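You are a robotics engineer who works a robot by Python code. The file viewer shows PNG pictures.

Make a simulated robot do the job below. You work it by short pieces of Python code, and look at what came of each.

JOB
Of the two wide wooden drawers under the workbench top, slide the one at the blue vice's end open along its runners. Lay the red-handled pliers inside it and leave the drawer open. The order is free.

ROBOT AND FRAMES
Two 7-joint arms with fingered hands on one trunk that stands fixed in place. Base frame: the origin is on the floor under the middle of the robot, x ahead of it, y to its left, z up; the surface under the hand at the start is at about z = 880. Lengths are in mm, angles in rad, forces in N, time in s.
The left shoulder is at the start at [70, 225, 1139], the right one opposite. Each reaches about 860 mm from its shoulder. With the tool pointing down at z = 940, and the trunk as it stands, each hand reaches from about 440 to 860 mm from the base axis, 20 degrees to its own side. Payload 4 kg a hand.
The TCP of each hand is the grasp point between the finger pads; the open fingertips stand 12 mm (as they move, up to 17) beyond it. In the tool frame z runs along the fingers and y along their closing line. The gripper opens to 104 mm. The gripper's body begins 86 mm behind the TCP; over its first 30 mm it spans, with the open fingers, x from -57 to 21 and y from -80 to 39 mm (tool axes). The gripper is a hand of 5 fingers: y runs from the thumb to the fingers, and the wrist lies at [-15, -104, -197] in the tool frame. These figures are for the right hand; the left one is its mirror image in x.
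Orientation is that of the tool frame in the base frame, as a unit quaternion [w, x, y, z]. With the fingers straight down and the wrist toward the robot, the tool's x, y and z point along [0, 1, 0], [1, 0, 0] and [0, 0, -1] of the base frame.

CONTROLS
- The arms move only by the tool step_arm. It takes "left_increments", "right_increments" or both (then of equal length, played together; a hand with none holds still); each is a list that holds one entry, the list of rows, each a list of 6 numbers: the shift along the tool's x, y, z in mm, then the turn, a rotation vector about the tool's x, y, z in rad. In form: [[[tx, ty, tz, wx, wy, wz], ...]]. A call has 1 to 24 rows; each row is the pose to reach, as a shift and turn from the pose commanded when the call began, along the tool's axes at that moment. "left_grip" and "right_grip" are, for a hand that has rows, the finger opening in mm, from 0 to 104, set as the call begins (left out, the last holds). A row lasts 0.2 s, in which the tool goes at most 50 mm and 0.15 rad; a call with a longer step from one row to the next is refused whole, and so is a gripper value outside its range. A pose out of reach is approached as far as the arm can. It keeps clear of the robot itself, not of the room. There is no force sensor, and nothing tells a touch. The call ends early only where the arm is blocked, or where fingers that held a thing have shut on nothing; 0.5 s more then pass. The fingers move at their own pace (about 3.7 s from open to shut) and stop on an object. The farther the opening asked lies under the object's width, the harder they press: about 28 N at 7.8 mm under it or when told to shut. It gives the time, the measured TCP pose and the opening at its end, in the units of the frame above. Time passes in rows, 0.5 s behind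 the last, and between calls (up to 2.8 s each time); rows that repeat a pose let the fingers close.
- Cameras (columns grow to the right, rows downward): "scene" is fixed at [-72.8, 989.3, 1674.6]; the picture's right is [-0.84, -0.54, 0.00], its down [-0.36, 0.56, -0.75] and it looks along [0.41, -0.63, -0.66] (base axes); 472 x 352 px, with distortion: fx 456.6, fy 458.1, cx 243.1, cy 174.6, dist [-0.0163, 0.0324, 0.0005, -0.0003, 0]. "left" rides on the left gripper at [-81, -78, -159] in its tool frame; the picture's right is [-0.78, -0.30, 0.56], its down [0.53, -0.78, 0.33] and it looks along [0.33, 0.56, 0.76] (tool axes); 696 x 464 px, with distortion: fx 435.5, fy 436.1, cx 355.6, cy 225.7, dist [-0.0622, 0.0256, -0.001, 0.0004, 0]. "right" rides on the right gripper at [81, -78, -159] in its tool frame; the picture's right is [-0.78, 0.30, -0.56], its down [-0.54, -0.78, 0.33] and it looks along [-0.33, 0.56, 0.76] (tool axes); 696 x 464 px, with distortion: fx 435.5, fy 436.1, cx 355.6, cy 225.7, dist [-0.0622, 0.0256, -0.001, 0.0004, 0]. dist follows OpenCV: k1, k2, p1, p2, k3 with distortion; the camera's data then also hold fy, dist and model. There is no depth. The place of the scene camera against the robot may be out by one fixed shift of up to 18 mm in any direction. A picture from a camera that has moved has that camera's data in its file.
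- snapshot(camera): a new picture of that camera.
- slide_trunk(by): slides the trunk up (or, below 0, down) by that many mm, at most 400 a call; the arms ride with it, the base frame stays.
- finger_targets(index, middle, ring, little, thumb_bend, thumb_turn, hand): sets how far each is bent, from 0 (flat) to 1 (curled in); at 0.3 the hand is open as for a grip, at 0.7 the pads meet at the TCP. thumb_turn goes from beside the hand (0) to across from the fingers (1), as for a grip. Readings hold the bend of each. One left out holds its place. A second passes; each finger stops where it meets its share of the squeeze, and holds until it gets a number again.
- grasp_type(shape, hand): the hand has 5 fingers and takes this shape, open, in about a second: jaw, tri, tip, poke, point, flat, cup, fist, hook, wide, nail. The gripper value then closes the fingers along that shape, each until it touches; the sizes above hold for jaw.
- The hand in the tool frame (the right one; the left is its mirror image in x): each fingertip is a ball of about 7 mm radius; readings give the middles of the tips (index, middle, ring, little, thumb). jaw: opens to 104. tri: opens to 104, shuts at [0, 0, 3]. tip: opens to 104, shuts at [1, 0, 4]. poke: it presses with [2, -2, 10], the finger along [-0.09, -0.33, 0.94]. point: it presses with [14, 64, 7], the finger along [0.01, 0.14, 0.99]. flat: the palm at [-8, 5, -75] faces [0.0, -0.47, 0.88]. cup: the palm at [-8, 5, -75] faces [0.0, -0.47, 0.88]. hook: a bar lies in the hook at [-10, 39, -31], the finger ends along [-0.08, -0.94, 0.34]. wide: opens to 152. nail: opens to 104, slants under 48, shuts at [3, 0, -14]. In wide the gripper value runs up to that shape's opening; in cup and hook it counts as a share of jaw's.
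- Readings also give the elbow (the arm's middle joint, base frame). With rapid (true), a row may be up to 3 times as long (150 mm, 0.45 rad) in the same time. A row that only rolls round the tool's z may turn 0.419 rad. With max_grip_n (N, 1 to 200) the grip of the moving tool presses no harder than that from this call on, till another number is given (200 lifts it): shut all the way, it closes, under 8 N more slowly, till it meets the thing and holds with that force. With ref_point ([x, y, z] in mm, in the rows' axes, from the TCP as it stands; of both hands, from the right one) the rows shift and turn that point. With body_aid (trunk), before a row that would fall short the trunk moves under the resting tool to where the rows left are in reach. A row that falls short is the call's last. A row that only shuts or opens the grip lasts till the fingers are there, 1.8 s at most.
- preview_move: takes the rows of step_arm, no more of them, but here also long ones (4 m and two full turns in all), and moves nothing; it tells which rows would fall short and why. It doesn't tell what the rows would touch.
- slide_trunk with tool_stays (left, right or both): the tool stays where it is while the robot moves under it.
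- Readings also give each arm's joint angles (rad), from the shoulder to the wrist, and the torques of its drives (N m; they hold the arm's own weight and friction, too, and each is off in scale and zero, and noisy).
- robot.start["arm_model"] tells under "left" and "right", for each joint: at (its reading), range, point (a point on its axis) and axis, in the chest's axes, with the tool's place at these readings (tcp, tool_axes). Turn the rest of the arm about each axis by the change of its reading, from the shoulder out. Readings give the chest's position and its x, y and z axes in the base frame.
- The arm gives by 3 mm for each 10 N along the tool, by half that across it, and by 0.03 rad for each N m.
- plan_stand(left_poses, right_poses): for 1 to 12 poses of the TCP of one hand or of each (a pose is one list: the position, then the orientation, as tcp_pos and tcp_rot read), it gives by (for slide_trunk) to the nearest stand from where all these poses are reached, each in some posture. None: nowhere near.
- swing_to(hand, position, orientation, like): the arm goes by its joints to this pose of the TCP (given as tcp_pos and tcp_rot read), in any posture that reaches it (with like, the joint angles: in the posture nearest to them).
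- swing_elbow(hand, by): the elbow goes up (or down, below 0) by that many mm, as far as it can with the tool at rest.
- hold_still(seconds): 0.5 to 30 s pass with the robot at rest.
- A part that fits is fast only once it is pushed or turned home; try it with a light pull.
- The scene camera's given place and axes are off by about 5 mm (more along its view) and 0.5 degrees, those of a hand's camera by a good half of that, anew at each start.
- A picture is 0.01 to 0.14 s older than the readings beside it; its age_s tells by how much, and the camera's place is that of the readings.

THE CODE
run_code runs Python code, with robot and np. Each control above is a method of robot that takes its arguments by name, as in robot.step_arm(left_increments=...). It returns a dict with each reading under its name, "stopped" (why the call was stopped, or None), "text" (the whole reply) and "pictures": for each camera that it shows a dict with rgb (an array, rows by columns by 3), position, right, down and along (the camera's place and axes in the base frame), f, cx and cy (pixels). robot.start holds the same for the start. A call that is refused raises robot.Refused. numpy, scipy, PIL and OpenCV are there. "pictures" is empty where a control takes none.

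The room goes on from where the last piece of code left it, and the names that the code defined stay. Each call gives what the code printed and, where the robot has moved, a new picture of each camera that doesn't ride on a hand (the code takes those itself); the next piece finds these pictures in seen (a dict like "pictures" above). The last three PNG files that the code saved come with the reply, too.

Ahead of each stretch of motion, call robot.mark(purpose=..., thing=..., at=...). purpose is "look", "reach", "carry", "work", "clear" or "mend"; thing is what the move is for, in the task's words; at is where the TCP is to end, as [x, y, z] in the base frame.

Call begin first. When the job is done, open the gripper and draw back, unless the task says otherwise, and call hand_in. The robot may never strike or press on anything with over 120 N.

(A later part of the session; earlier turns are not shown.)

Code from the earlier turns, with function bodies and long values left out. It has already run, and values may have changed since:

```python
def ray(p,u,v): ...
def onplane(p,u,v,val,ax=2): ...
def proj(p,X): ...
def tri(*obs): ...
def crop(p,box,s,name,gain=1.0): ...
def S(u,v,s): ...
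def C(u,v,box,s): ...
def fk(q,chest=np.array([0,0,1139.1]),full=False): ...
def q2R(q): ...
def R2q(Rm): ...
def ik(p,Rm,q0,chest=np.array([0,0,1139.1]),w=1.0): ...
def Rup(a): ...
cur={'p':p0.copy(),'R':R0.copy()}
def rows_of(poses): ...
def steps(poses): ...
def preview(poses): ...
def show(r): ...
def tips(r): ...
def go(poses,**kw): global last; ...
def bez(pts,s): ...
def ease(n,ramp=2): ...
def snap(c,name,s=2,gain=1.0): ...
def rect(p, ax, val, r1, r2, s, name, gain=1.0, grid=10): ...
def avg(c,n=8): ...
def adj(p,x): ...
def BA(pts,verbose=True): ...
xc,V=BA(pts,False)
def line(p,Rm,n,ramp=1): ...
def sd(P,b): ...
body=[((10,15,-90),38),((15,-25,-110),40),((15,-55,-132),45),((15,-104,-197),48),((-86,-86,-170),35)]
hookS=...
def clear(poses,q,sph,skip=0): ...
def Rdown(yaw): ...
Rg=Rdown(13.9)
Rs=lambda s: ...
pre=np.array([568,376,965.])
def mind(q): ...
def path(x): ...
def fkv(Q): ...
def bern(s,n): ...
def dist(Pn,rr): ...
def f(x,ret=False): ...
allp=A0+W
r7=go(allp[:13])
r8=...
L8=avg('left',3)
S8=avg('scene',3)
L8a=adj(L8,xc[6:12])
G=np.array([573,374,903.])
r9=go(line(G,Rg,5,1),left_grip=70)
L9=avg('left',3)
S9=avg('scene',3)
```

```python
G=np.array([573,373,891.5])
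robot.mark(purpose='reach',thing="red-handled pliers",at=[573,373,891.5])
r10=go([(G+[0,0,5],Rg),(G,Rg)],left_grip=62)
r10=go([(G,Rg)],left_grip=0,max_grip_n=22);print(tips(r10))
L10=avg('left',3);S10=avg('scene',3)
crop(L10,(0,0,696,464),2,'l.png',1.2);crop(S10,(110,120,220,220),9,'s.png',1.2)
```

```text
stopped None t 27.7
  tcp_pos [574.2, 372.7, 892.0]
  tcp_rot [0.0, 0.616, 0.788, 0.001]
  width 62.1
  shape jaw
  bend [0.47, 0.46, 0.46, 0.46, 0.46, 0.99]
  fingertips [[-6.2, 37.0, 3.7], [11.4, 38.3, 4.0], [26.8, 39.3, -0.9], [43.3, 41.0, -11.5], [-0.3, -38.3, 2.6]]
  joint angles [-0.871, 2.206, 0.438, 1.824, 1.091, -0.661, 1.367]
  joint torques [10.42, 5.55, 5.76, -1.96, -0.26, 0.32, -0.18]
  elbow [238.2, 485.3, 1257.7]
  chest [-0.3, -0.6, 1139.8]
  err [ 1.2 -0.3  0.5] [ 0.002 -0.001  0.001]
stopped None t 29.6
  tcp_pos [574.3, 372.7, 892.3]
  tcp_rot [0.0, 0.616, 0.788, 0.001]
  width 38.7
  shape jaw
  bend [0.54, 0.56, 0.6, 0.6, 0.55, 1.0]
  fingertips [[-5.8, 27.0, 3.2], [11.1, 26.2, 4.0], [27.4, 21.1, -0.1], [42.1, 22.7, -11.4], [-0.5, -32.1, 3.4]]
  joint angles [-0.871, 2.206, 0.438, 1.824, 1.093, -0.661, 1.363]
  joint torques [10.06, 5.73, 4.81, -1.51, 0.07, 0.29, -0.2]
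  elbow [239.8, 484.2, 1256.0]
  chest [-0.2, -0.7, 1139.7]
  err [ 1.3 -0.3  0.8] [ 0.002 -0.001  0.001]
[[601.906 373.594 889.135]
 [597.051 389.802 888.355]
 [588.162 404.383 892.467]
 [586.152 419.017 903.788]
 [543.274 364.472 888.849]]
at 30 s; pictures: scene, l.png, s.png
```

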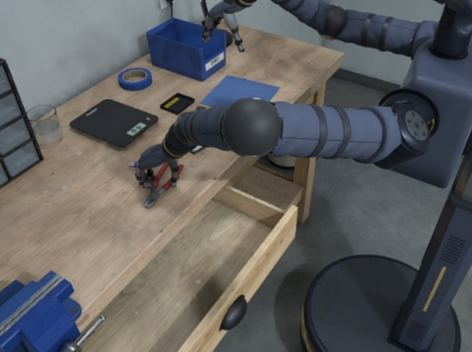

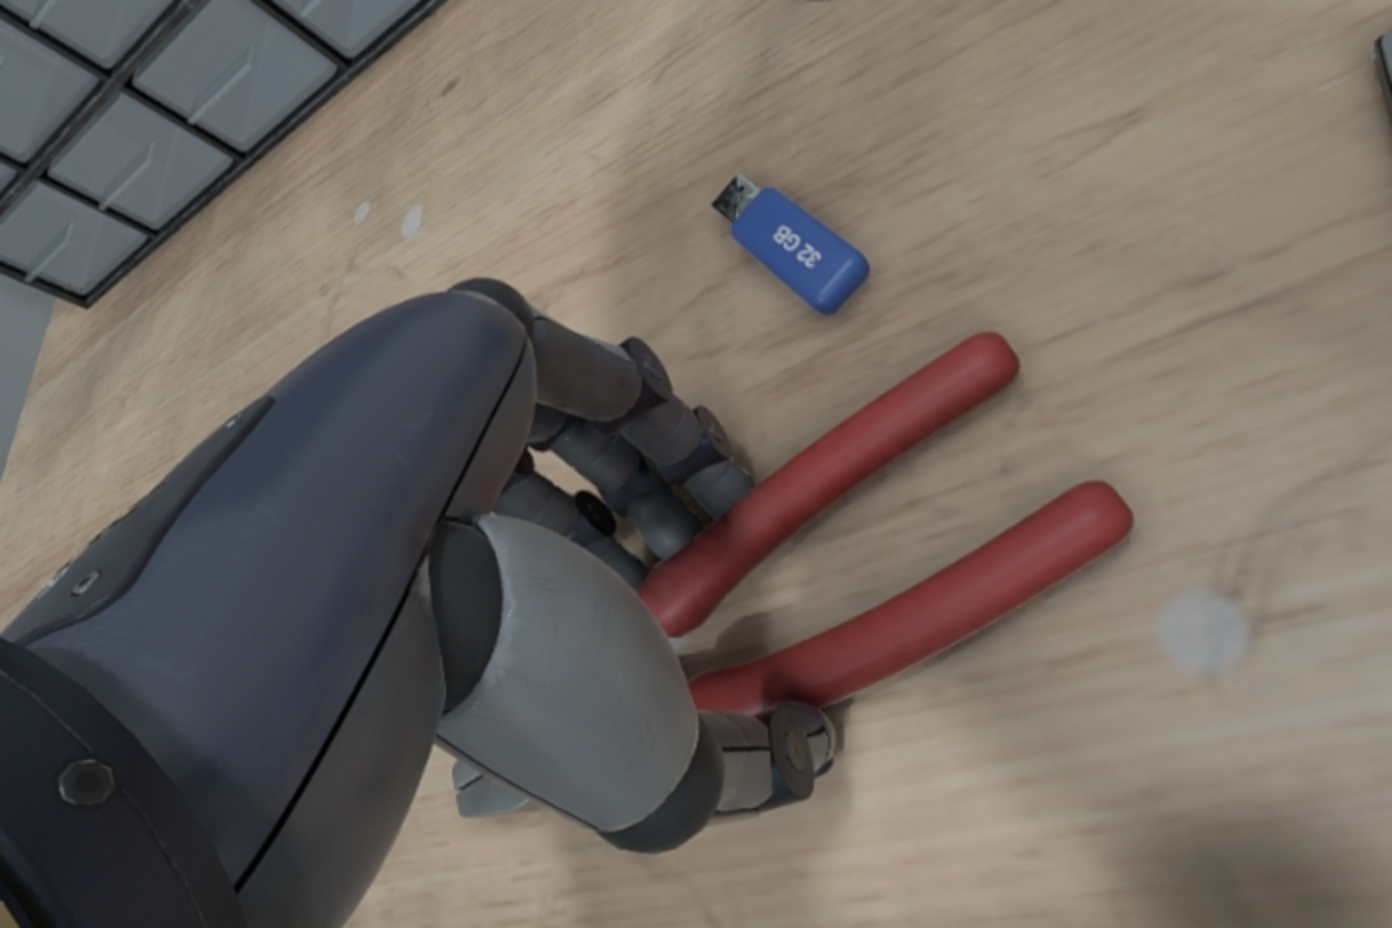

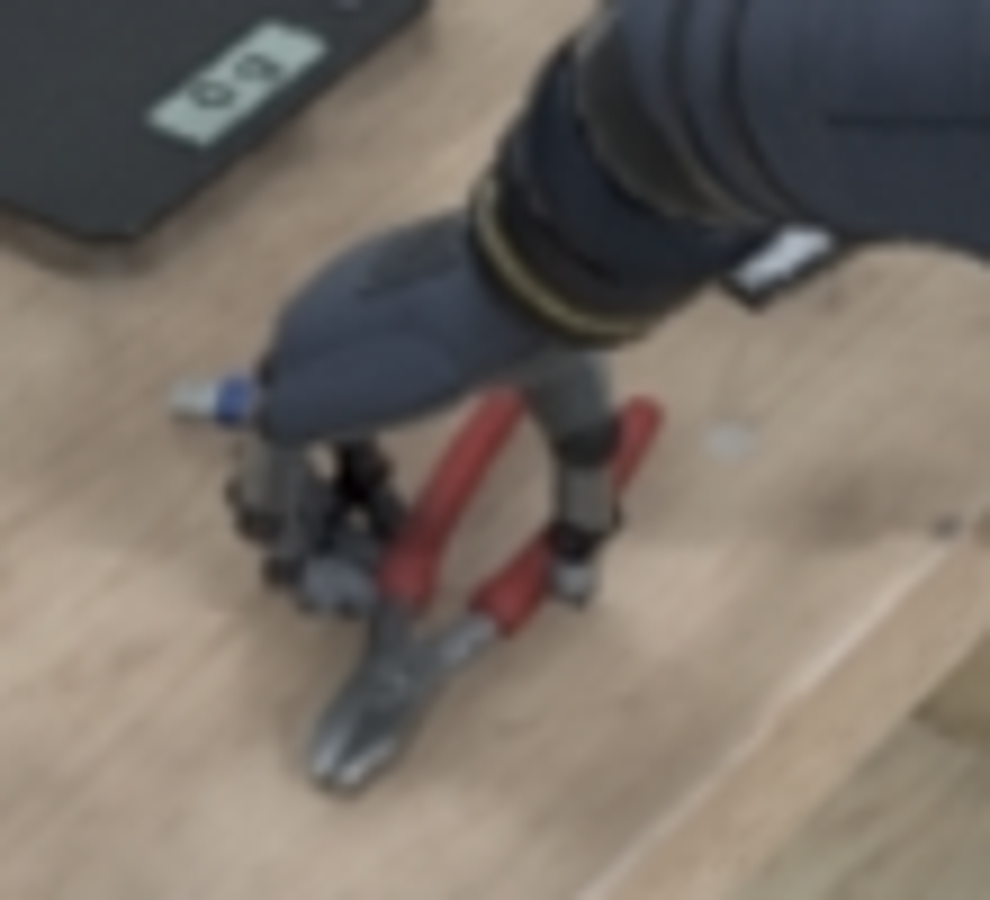

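```python
robot.mark(purpose='carry',thing="red-handled pliers",at=[570,374,925])
r11=go([(G+d,Rg) for d in np.array([[0,0,5],[0,0,13],[-1,0,23],[-3,1,33.5]])]);print(tips(r11))
L11=avg('left',3);S11=avg('scene',3)
crop(L11,(0,0,696,464),2,'l.png',1.2);crop(S11,(110,120,220,220),9,'s.png',1.2)
jawS=body+[(t,8) for t in r11['left_fingertips']]+[((x,y,z),9) for x in (-10,11,30,48) for y,z in ((45,-12),(57,-35),(48,-75))]+[((x,y,6),8) for x,y in ((92,0),(-80,20),(-80,-22))]
Rd=Rdown(0)
pc=[(bez([cur['p'],[520,390,955],[385,450,965],[380,470,900]],s),Rdown(13.9*(1-s))) for s in ease(10,1)]
pd=[(np.array([380+ (10 if z<760 else 0),470,z]),Rd) for z in (860,820,780,750,730)]
clear(pc+pd,r11['left_joint angles'],jawS);preview(pc+pd);
```

```text
stopped None t 30.8
  tcp_pos [570.2, 371.9, 925.4]
  tcp_rot [0.0, 0.616, 0.788, -0.001]
  width 37.3
  shape jaw
  bend [0.54, 0.56, 0.6, 0.61, 0.55, 1.0]
  fingertips [[-5.8, 27.0, 3.2], [10.5, 24.4, 4.5], [26.9, 20.5, -0.2], [42.1, 22.7, -11.4], [-1.2, -32.2, 3.3]]
  joint angles [-0.771, 2.199, 0.422, 1.845, 1.199, -0.702, 1.272]
  joint torques [11.6, 7.41, 7.7, -3.06, -0.35, 0.49, -0.2]
  elbow [225.8, 485.9, 1268.2]
  chest [0.1, -0.3, 1139.7]
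  err [ 0.2 -2.1  0.4] [-0.002  0.001  0.001]
[[597.798 372.784 922.165]
 [591.338 387.972 920.849]
 [583.601 402.953 925.535]
 [582.08  418.252 936.712]
 [539.238 362.958 922.152]]
0 [561. 377. 930.] [-0.73  2.16  0.4   1.87  1.2  -0.71  1.23] 0.0 elb [ 210.  494. 1269.] 36 ('bench', 22)
1 [539. 385. 938.] [-0.62  2.08  0.35  1.94  1.2  -0.73  1.16] 0.0 elb [ 183.  509. 1264.] 44 ('bench', 22)
2 [513. 396. 944.] [-0.48  1.97  0.26  2.01  1.2  -0.78  1.06] 0.0 elb [ 149.  526. 1249.] 50 ('bench', 22)
3 [486. 408. 948.] [-0.25  1.85  0.09  2.08  1.21 -0.84  0.94] 0.0 elb [ 112.  542. 1224.] 54 ('bench', 22)
4 [458. 420. 948.] [ 0.04  1.95 -0.27  2.13  1.25 -0.7   0.91] 0.0 elb [  84.  534. 1256.] 54 ('bench', 23)
5 [432. 433. 945.] [ 0.17  2.04 -0.49  2.17  1.29 -0.56  0.86] 0.0 elb [  63.  523. 1283.] 52 ('bench', 23)
6 [410. 446. 938.] [ 0.24  2.12 -0.64  2.19  1.31 -0.44  0.79] 0.0 elb [  47.  513. 1299.] 53 ('bench', 23)
7 [392. 457. 927.] [ 0.26  2.15 -0.75  2.2   1.32 -0.33  0.73] 0.0 elb [  40.  508. 1307.] 56 ('bench', 5)
8 [382. 466. 910.] [ 0.26  2.15 -0.83  2.19  1.3  -0.26  0.68] 0.0 elb [  40.  509. 1305.] 49 ('bench', 10)
9 [380. 470. 900.] [ 0.26  2.13 -0.86  2.17  1.27 -0.24  0.67] 0.0 elb [  41.  512. 1299.] 44 ('bench', 10)
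10 [380 470 860] [ 0.36  1.98 -0.98  2.14  1.03 -0.31  0.8 ] 0.0 elb [  39.  534. 1253.] 25 ('bench', 11)
11 [380 470 820] [ 0.44  1.87 -1.1   2.1   0.82 -0.33  0.91] 0.0 elb [  44.  545. 1216.] 21 ('bench', 11)
12 [380 470 780] [ 0.49  1.77 -1.22  2.04  0.62 -0.33  1.04] 0.0 elb [  54.  552. 1184.] 25 ('bench', 11)
13 [390 470 750] [ 0.49  1.68 -1.25  1.96  0.54 -0.33  1.09] 0.0 elb [  67.  555. 1157.] 20 ('bench', 12)
14 [390 470 730] [ 0.49  1.63 -1.28  1.92  0.44 -0.32  1.17] 0.0 elb [  74.  555. 1144.] 22 ('front', 2)
[40.     0.027] every row is in reach
left fingertips at the last pose, as now bent (base frame): [[416.0, 464.0, 726.0], [414.0, 481.0, 726.0], [409.0, 497.0, 730.0], [411.0, 512.0, 742.0], [357.0, 469.0, 727.0]]
at 31 s; pictures: scene, l.png, s.png
```

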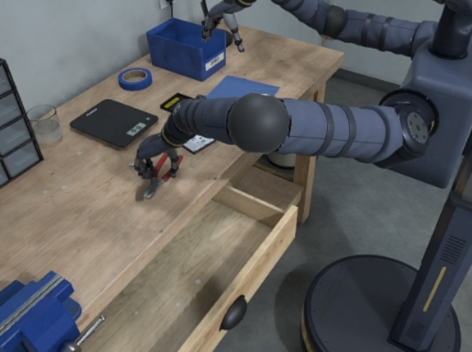

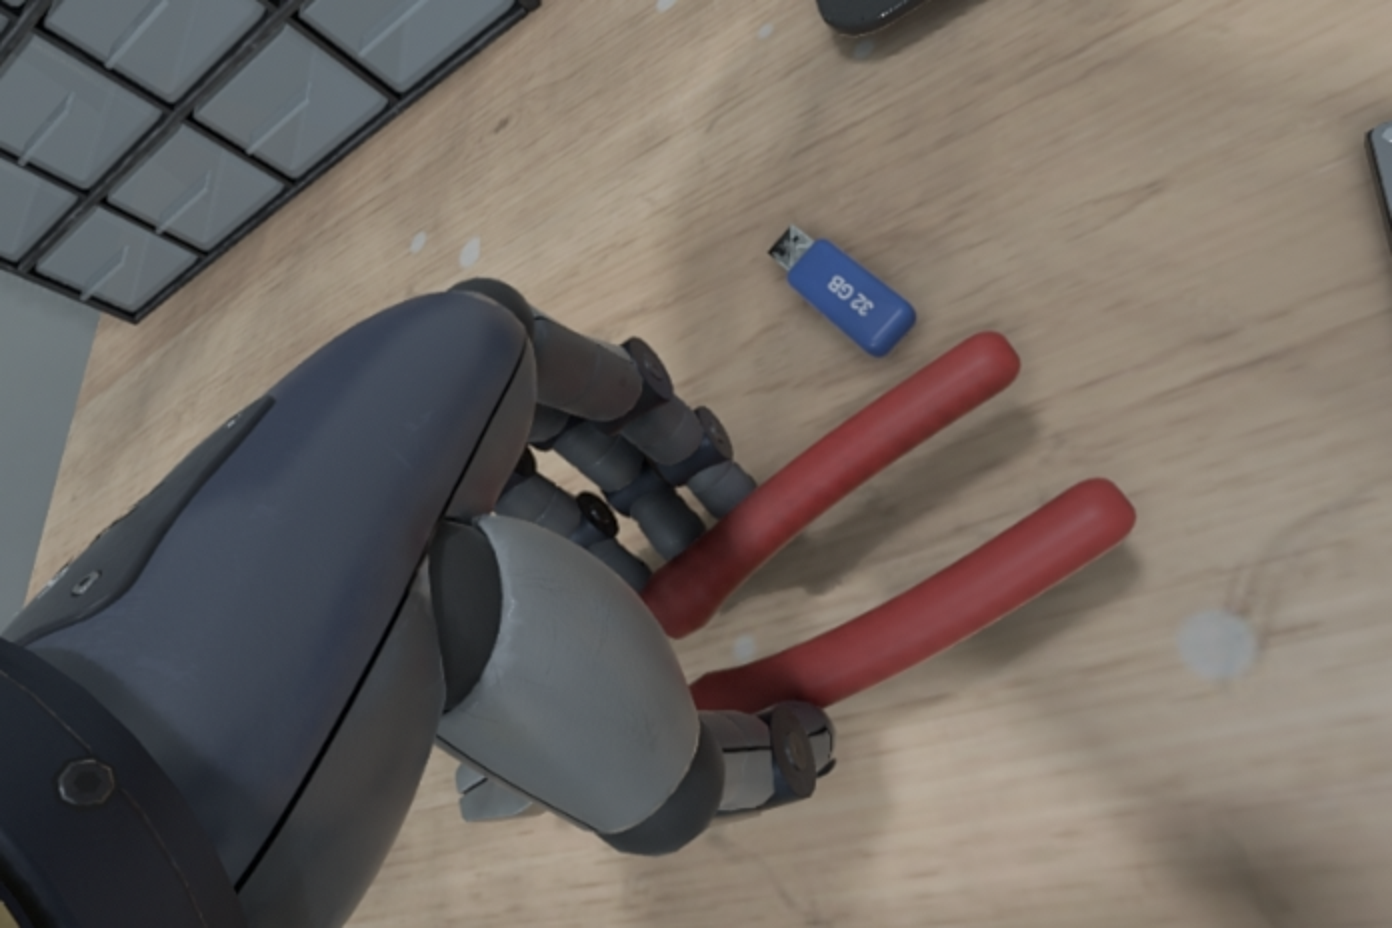

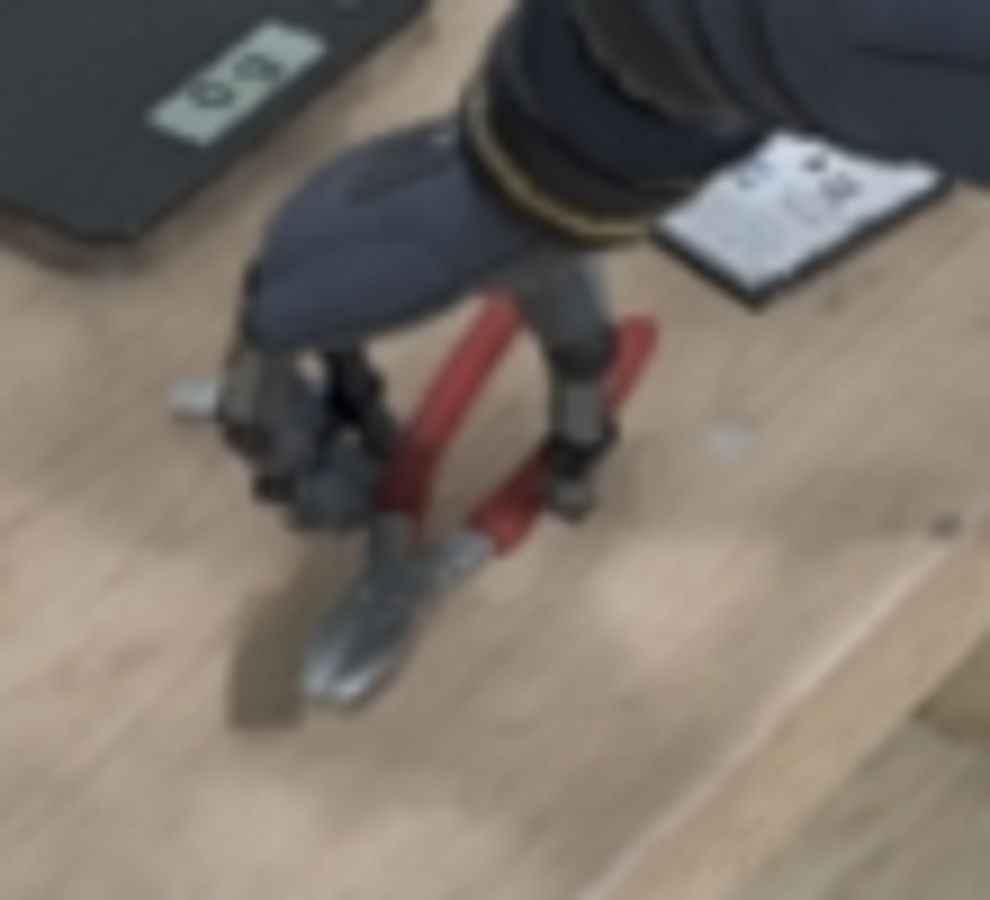

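```python
pc=[(bez([cur['p'],[500,395,955],[378,450,975],[378,470,880]],s),Rdown(13.9*max(0,1-s/.85))) for s in ease(11,2)]
robot.mark(purpose='carry',thing="red-handled pliers",at=[378,470,880])
r12=go(pc)
L12=avg('left',3);S12=avg('scene',3)
crop(L12,(0,0,696,464),2,'l.png',1.3);crop(S12,(0,0,472,352),3,'s.png',1.2)
crop(S8,(100,180,310,352),6,'a.png',1.0)
```

```text
stopped None t 33.7
  tcp_pos [377.9, 470.8, 880.8]
  tcp_rot [-0.001, 0.706, 0.708, -0.001]
  width 36.6
  shape jaw
  bend [0.55, 0.56, 0.6, 0.61, 0.55, 1.0]
  fingertips [[-6.9, 25.7, 3.9], [10.5, 24.4, 4.5], [26.9, 20.5, -0.2], [42.1, 22.7, -11.4], [0.1, -33.1, 3.1]]
  joint angles [-0.468, 0.859, 0.759, 2.171, 1.063, -1.388, 0.058]
  joint torques [1.88, 11.05, 6.6, 3.14, 0.16, 1.21, -0.13]
  elbow [-10.0, 481.6, 951.3]
  chest [0.2, -0.2, 1140.0]
  err [-0.1  0.8  0.8] [0.    0.003 0.003]
at 34 s; pictures: scene, l.png, s.png, a.png
```

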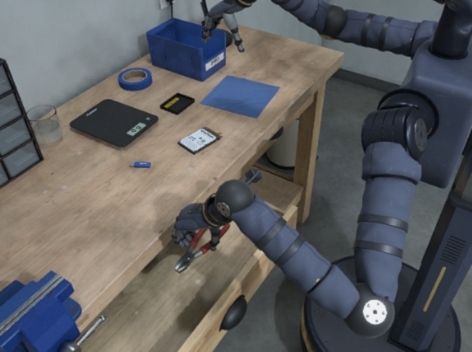

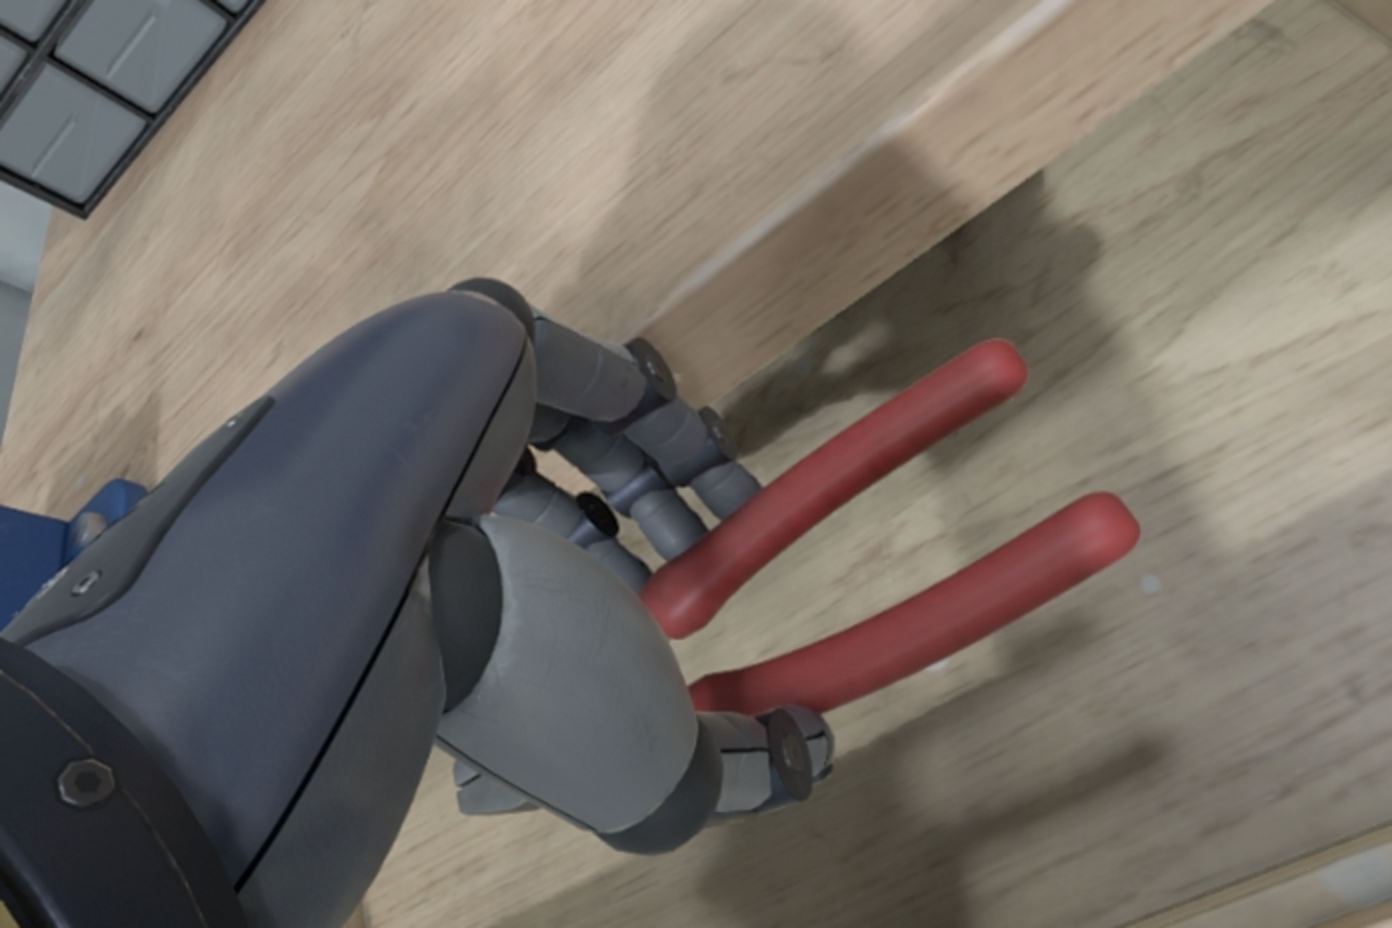

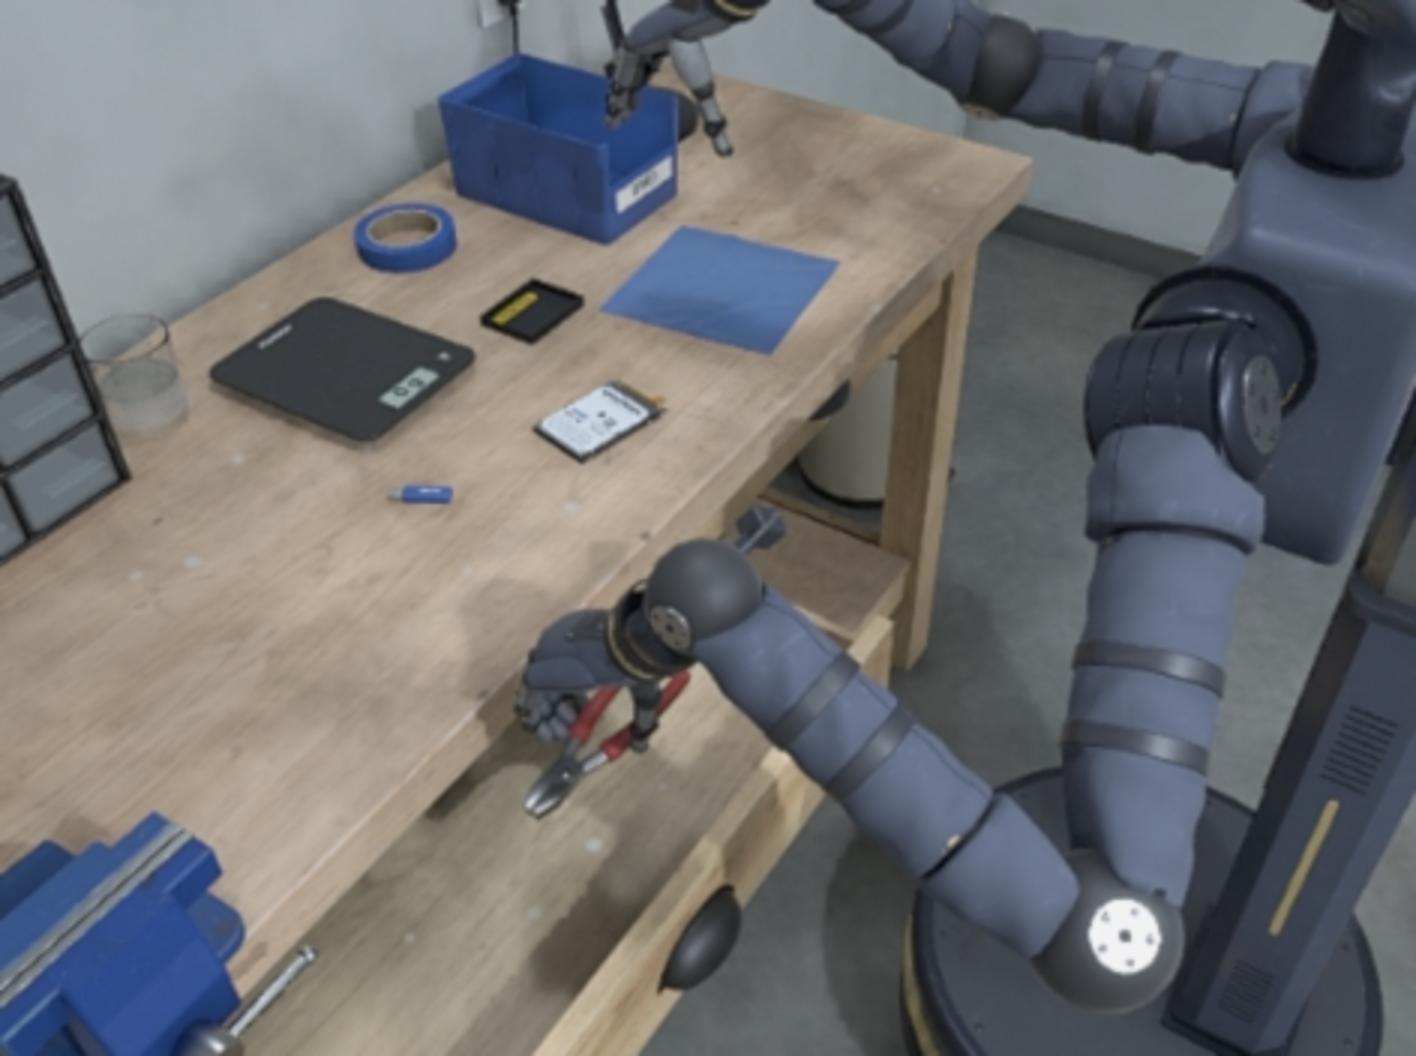

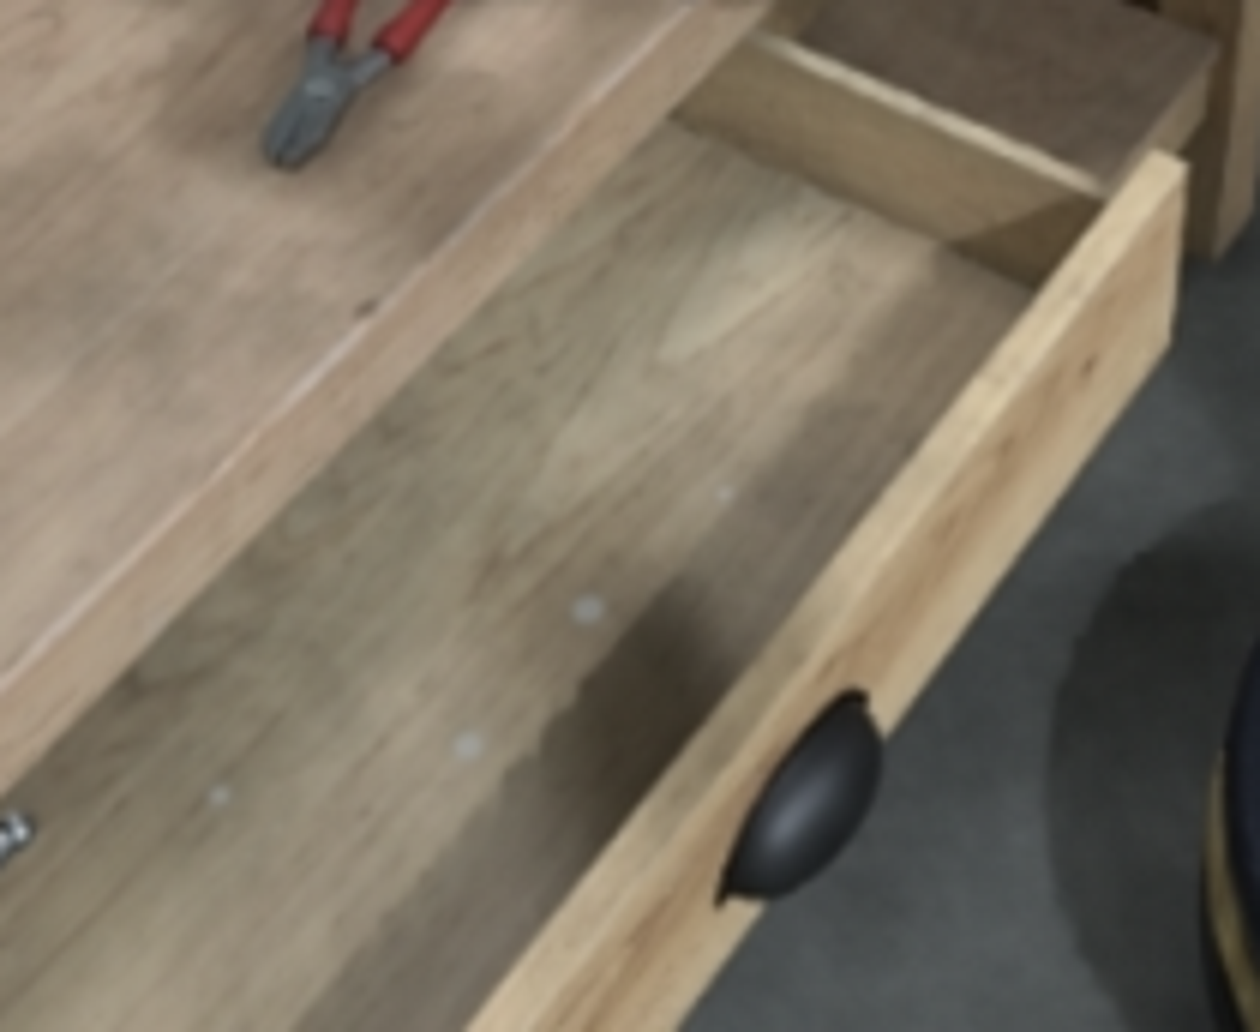

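```python
L12a=adj(L12,xc[6:12]);S8a=adj(S8,xc[:6])
print(tri((S8a,*C(724,493,(100,180),6)),(L12a,*S(1150,583,2))))
print(tri((S8a,*C(662,360,(100,180),6)),(L12a,*S(1155,365,2))))
for z in (800,824): print(z,[onplane(L12a,*S(*a,2),z) for a in [(1390,818),(1390,833),(1390,890),(1390,905)]])
print([onplane(L12a,*S(*a,2),879) for a in [(1060,5),(700,280)]])
pd=[(np.array(p,float),Rd) for p in [(378,470,865),(378,470,840),(379,470,812),(381,470,787),(383,470,768),(384,470,758)]]
clear(pd+[(np.array([386,470,735.]),Rd)],r12['left_joint angles'],jawS);preview(pd+[(np.array([386,470,735.]),Rd)]);
```

```text
(array([381.057, 398.26 , 720.174]), [0.0, 0.0])
(array([446.248, 355.165, 724.725]), [1.3, 1.3])
800 [array([293.942, 381.363, 800.   ]), array([291.442, 383.074, 800.   ]), array([282.124, 389.455, 800.   ]), array([279.721, 391.103, 800.   ])]
824 [array([294.472, 382.327, 824.   ]), array([292.219, 383.869, 824.   ]), array([283.822, 389.619, 824.   ]), array([281.657, 391.104, 824.   ])]
[array([466.32, 340.16, 879.  ]), array([466.745, 449.104, 879.   ])]
0 [378. 470. 865.] [-0.48  0.83  0.73  2.15  1.04 -1.35  0.04] 0.0 elb [-14. 478. 944.] 29 ('bench', 11)
1 [378. 470. 840.] [-0.49  0.8   0.68  2.13  1.   -1.29  0.01] 0.0 elb [-20. 470. 936.] 23 ('bench', 11)
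2 [379. 470. 812.] [-0.49  0.76  0.63  2.09  0.95 -1.23 -0.03] 0.0 elb [-24. 461. 928.] 22 ('bench', 11)
3 [381. 470. 787.] [-0.49  0.74  0.58  2.05  0.92 -1.17 -0.05] 0.0 elb [-26. 454. 921.] 21 ('bench', 11)
4 [383. 470. 768.] [-0.48  0.72  0.54  2.01  0.9  -1.13 -0.07] 0.0 elb [-26. 449. 916.] 27 ('bench', 12)
5 [384. 470. 758.] [-0.47  0.71  0.52  1.99  0.88 -1.11 -0.09] 0.0 elb [-26. 446. 913.] 26 ('bench', 12)
6 [386. 470. 735.] [-0.46  0.68  0.47  1.94  0.86 -1.06 -0.11] 0.0 elb [-25. 440. 907.] 22 ('front', 2)
[28.018  0.   ] every row is in reach
left fingertips at the last pose, as now bent (base frame): [[411.0, 463.0, 731.0], [410.0, 481.0, 731.0], [405.0, 497.0, 735.0], [407.0, 512.0, 747.0], [352.0, 470.0, 732.0]]
at 34 s; pictures: scene
```

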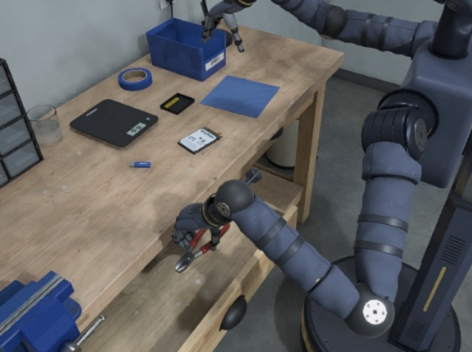

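```python
pd=[(np.array(p,float),Rd) for p in [(378,470,865),(378,470,840),(378,470,812),(380,470,786),(383,470,764),(385,470,749),(386,470,739.5),(386,470,734.5)]]
robot.mark(purpose='carry',thing="red-handled pliers",at=[386,470,734.5])
r13=go(pd);print(tips(r13))
L13=avg('left',3);S13=avg('scene',3)
crop(L13,(0,0,696,464),2,'l.png',1.3);crop(S13,(140,190,300,330),7,'s.png',1.3)
```

```text
stopped None t 35.6
  tcp_pos [384.7, 470.5, 735.2]
  tcp_rot [-0.002, 0.706, 0.708, 0.0]
  width 35.7
  shape jaw
  bend [0.55, 0.56, 0.6, 0.61, 0.55, 1.0]
  fingertips [[-6.9, 25.7, 3.9], [10.5, 24.4, 4.5], [26.9, 20.5, -0.2], [42.1, 22.7, -11.4], [0.7, -32.4, 2.9]]
  joint angles [-0.464, 0.686, 0.471, 1.95, 0.853, -1.054, -0.105]
  joint torques [1.28, 9.67, 6.43, 5.25, 0.28, 1.24, -0.17]
  elbow [-26.9, 439.2, 907.4]
  chest [0.2, -0.2, 1140.0]
  err [-1.3  0.5  0.7] [0.003 0.003 0.003]
[[410.408 463.684 731.208]
 [409.057 481.082 730.661]
 [405.124 497.457 735.418]
 [407.313 512.632 746.655]
 [352.29  471.116 732.394]]
at 36 s; pictures: scene, l.png, s.png
```

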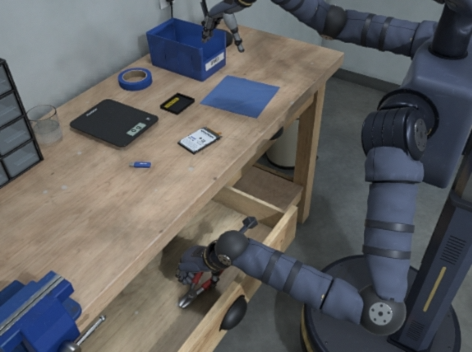

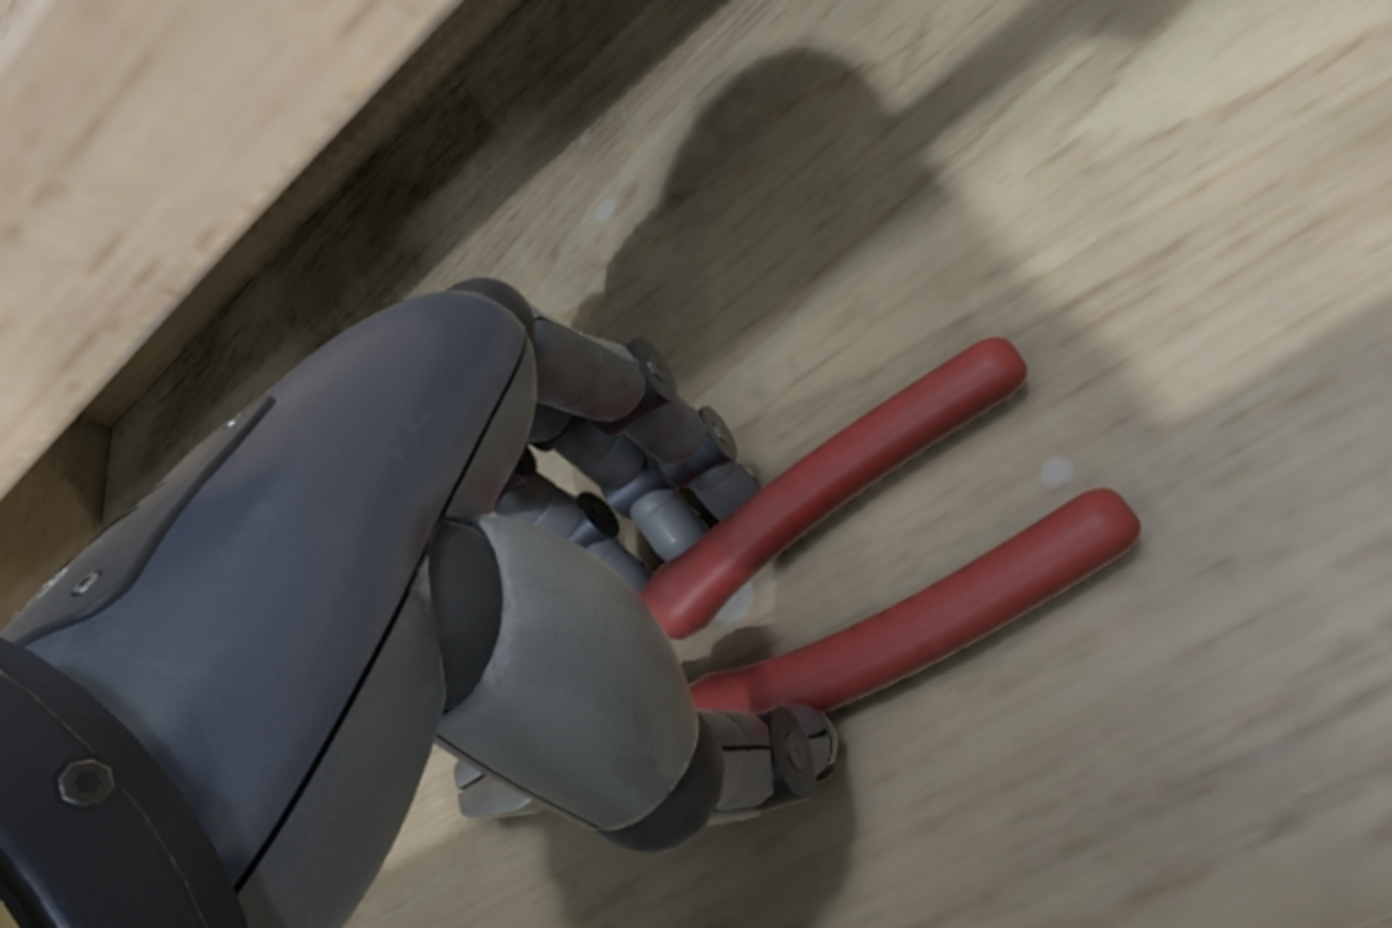

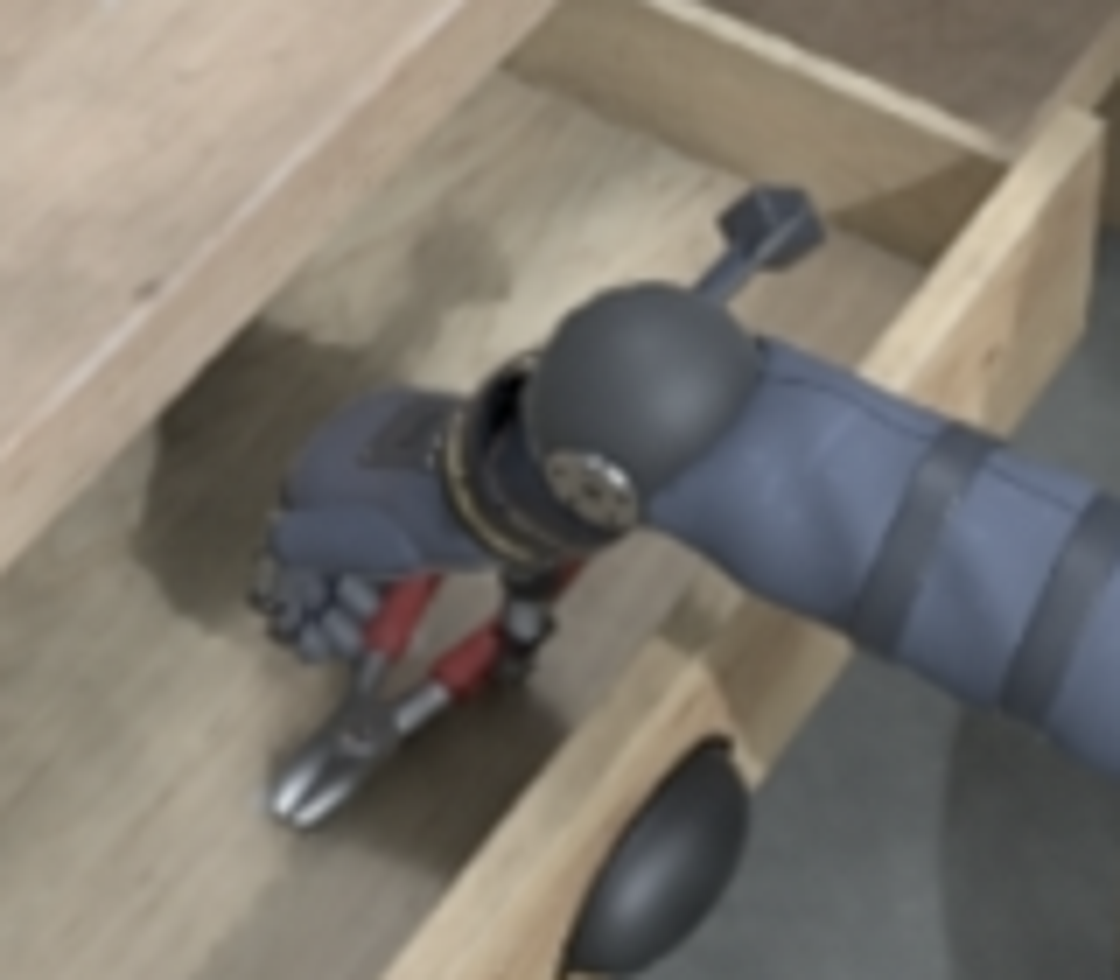

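```python
L13a=adj(L13,xc[6:12])
X,e=tri((S8a,*C(724,493,(100,180),6)),(L12a,*S(1150,583,2)),(L13a,*S(1057,471,2)));print(X,e,tri((L12a,*S(1150,583,2)),(L13a,*S(1057,471,2))))
gap=735.2-X[2]-13.8;print('gap',gap)
if gap<3.5:
    z=734.5-max(gap,0)
    robot.mark(purpose='clear',thing="red-handled pliers",at=[385,460,1040])
    r14=go([(np.array([386,470,z]),Rd)],left_grip=66)
    if r14['left_width']>58:
        up=[(np.array(p,float),Rd) for p in [(385,470,745),(382,470,765),(377,470,793),(374,470,828),(373,470,868),(373,469,910),(375,467,952),(379,464,992),(383,461,1023),(385,460,1040)]]
        r15=go(up)
        L15=avg('left',3);S15=avg('scene',3)
        crop(L15,(0,0,696,464),2,'l.png',1.3);crop(S15,(0,0,472,352),3,'s.png',1.2)
```

```text
[380.774 398.9   721.334] [0.2, 0.7, 0.7] (array([379.942, 398.804, 724.206]), [0.6, 0.6])
gap 0.0662070284310623
stopped None t 37.0
  tcp_pos [384.8, 470.7, 735.0]
  tcp_rot [-0.002, 0.706, 0.708, 0.0]
  width 64.1
  shape jaw
  bend [0.45, 0.45, 0.45, 0.45, 0.45, 0.99]
  fingertips [[-5.0, 39.5, 4.0], [11.1, 39.7, 4.0], [27.2, 40.0, -0.2], [43.5, 41.8, -12.0], [0.1, -39.8, 3.0]]
  joint angles [-0.463, 0.686, 0.471, 1.948, 0.855, -1.054, -0.106]
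  joint torques [1.11, 9.48, 5.72, 4.63, 0.25, 0.94, -0.13]
  elbow [-26.9, 439.2, 907.4]
  chest [0.1, -0.4, 1140.0]
  err [-1.2    0.7    0.566] [0.003 0.003 0.003]
stopped None t 39.4
  tcp_pos [383.8, 460.3, 1038.1]
  tcp_rot [-0.003, 0.706, 0.708, -0.001]
  width 64.1
  shape jaw
  bend [0.45, 0.45, 0.45, 0.45, 0.45, 0.99]
  fingertips [[-5.0, 39.5, 4.0], [11.1, 39.7, 4.0], [27.2, 40.0, -0.2], [41.9, 41.4, -11.9], [0.1, -39.8, 3.0]]
  joint angles [-0.29, 1.203, 0.93, 2.149, 1.367, -1.662, 0.272]
  joint torques [3.95, 12.6, 6.41, 1.03, 0.05, 0.85, -0.06]
  elbow [50.8, 541.0, 1033.9]
  chest [0.1, -0.4, 1140.0]
  err [-1.2  0.3 -1.9] [0.003 0.006 0.003]
at 39 s; pictures: scene, l.png, s.png
```

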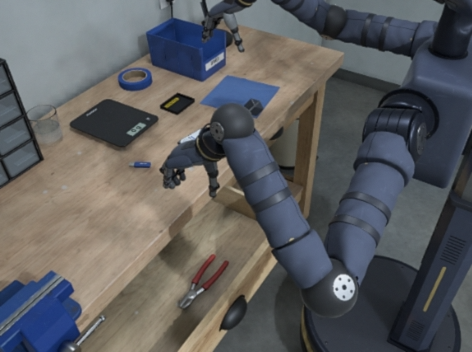

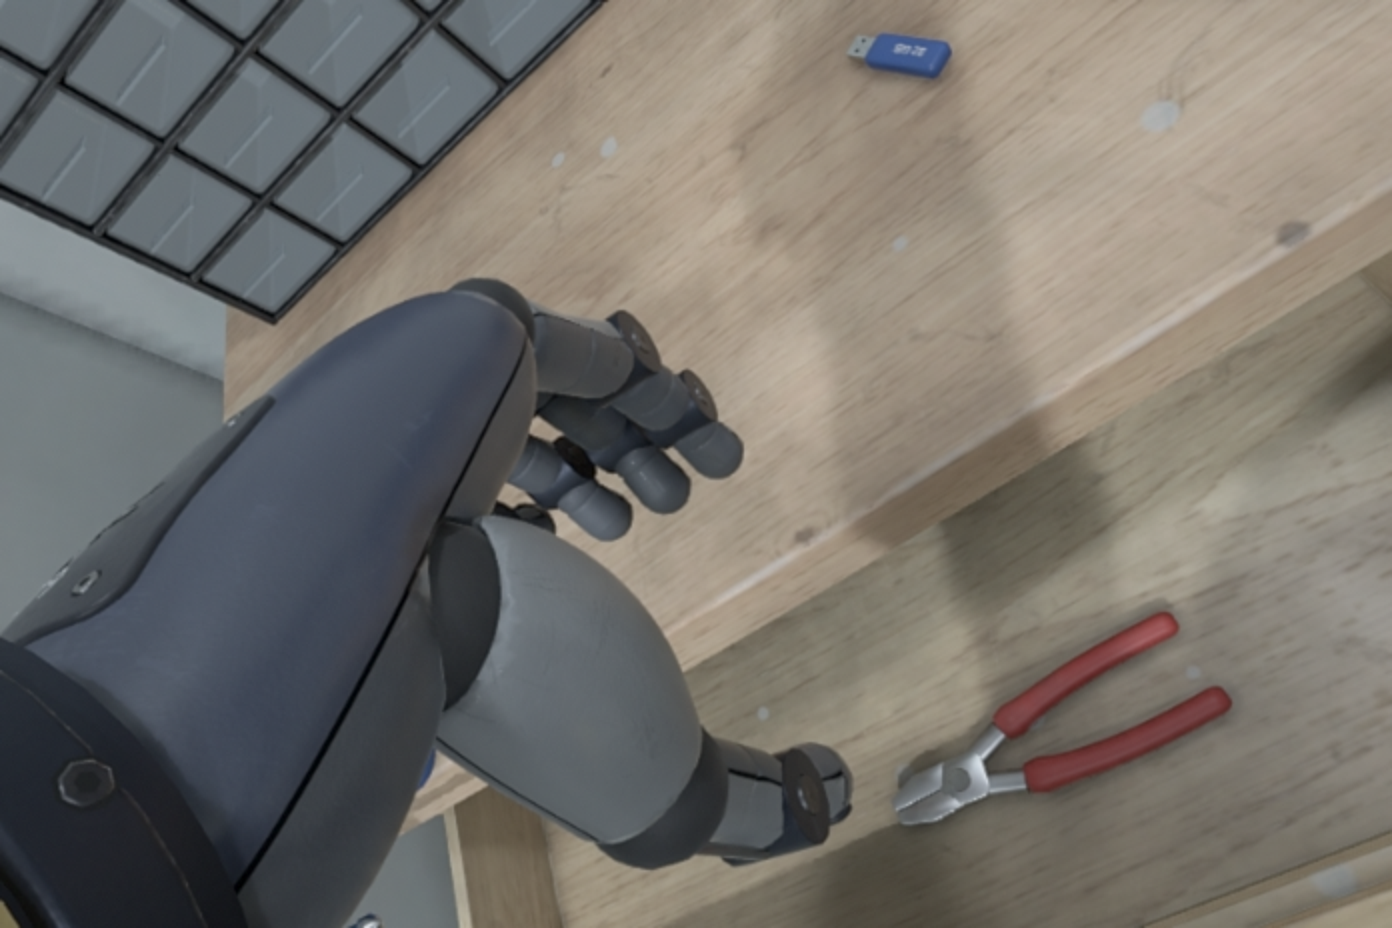

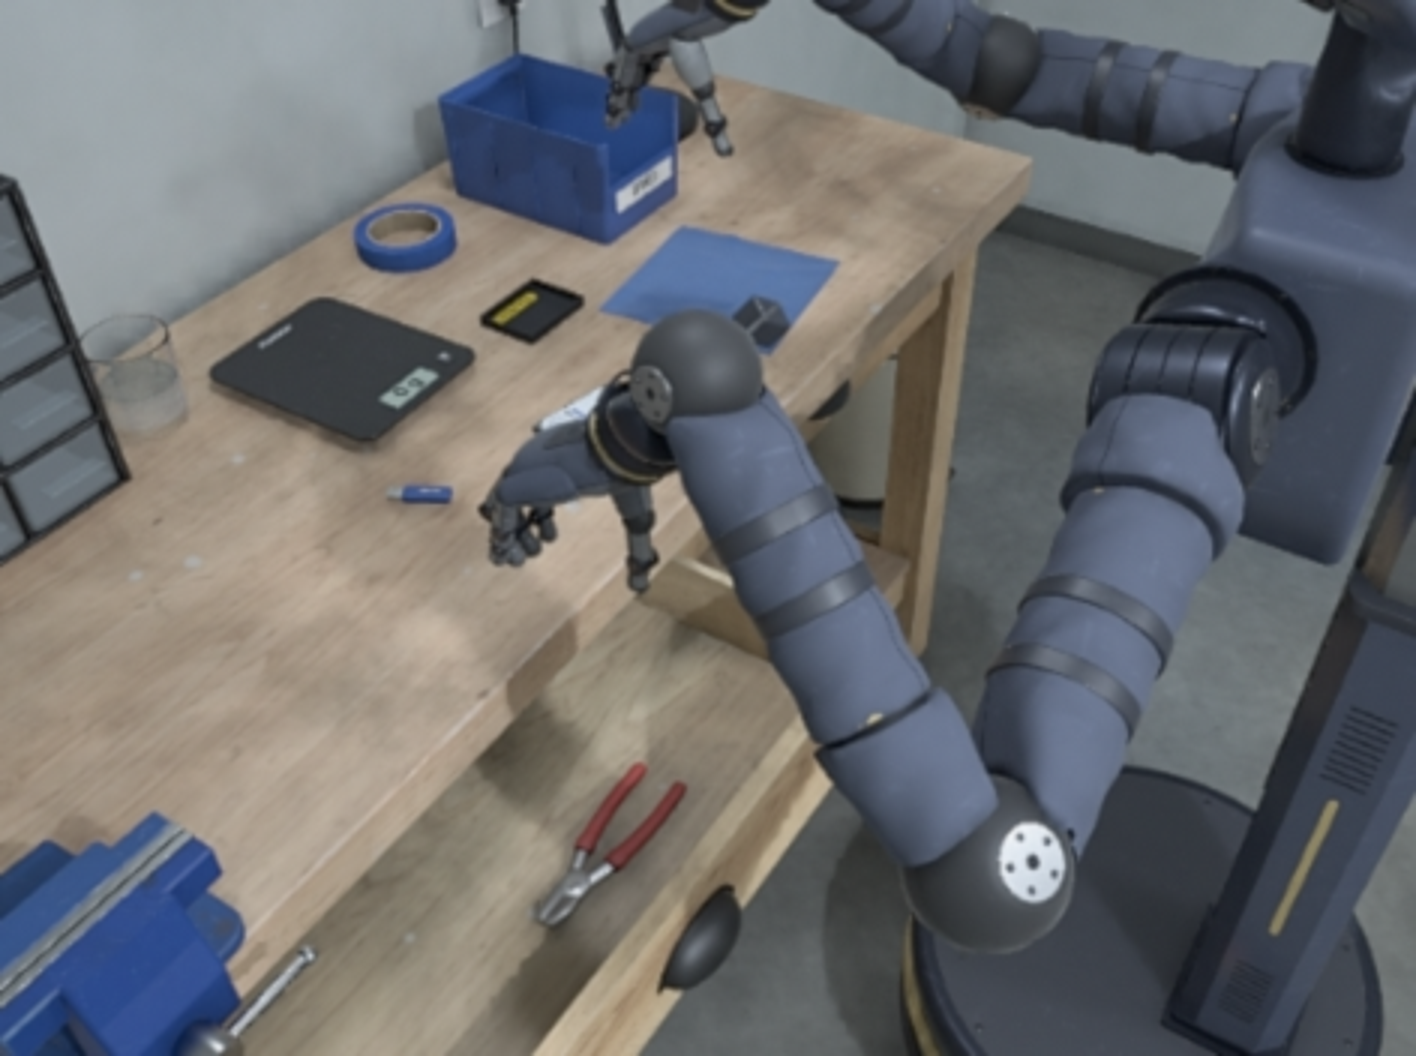

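Request:
hand_in()

```text
Handed in.
```

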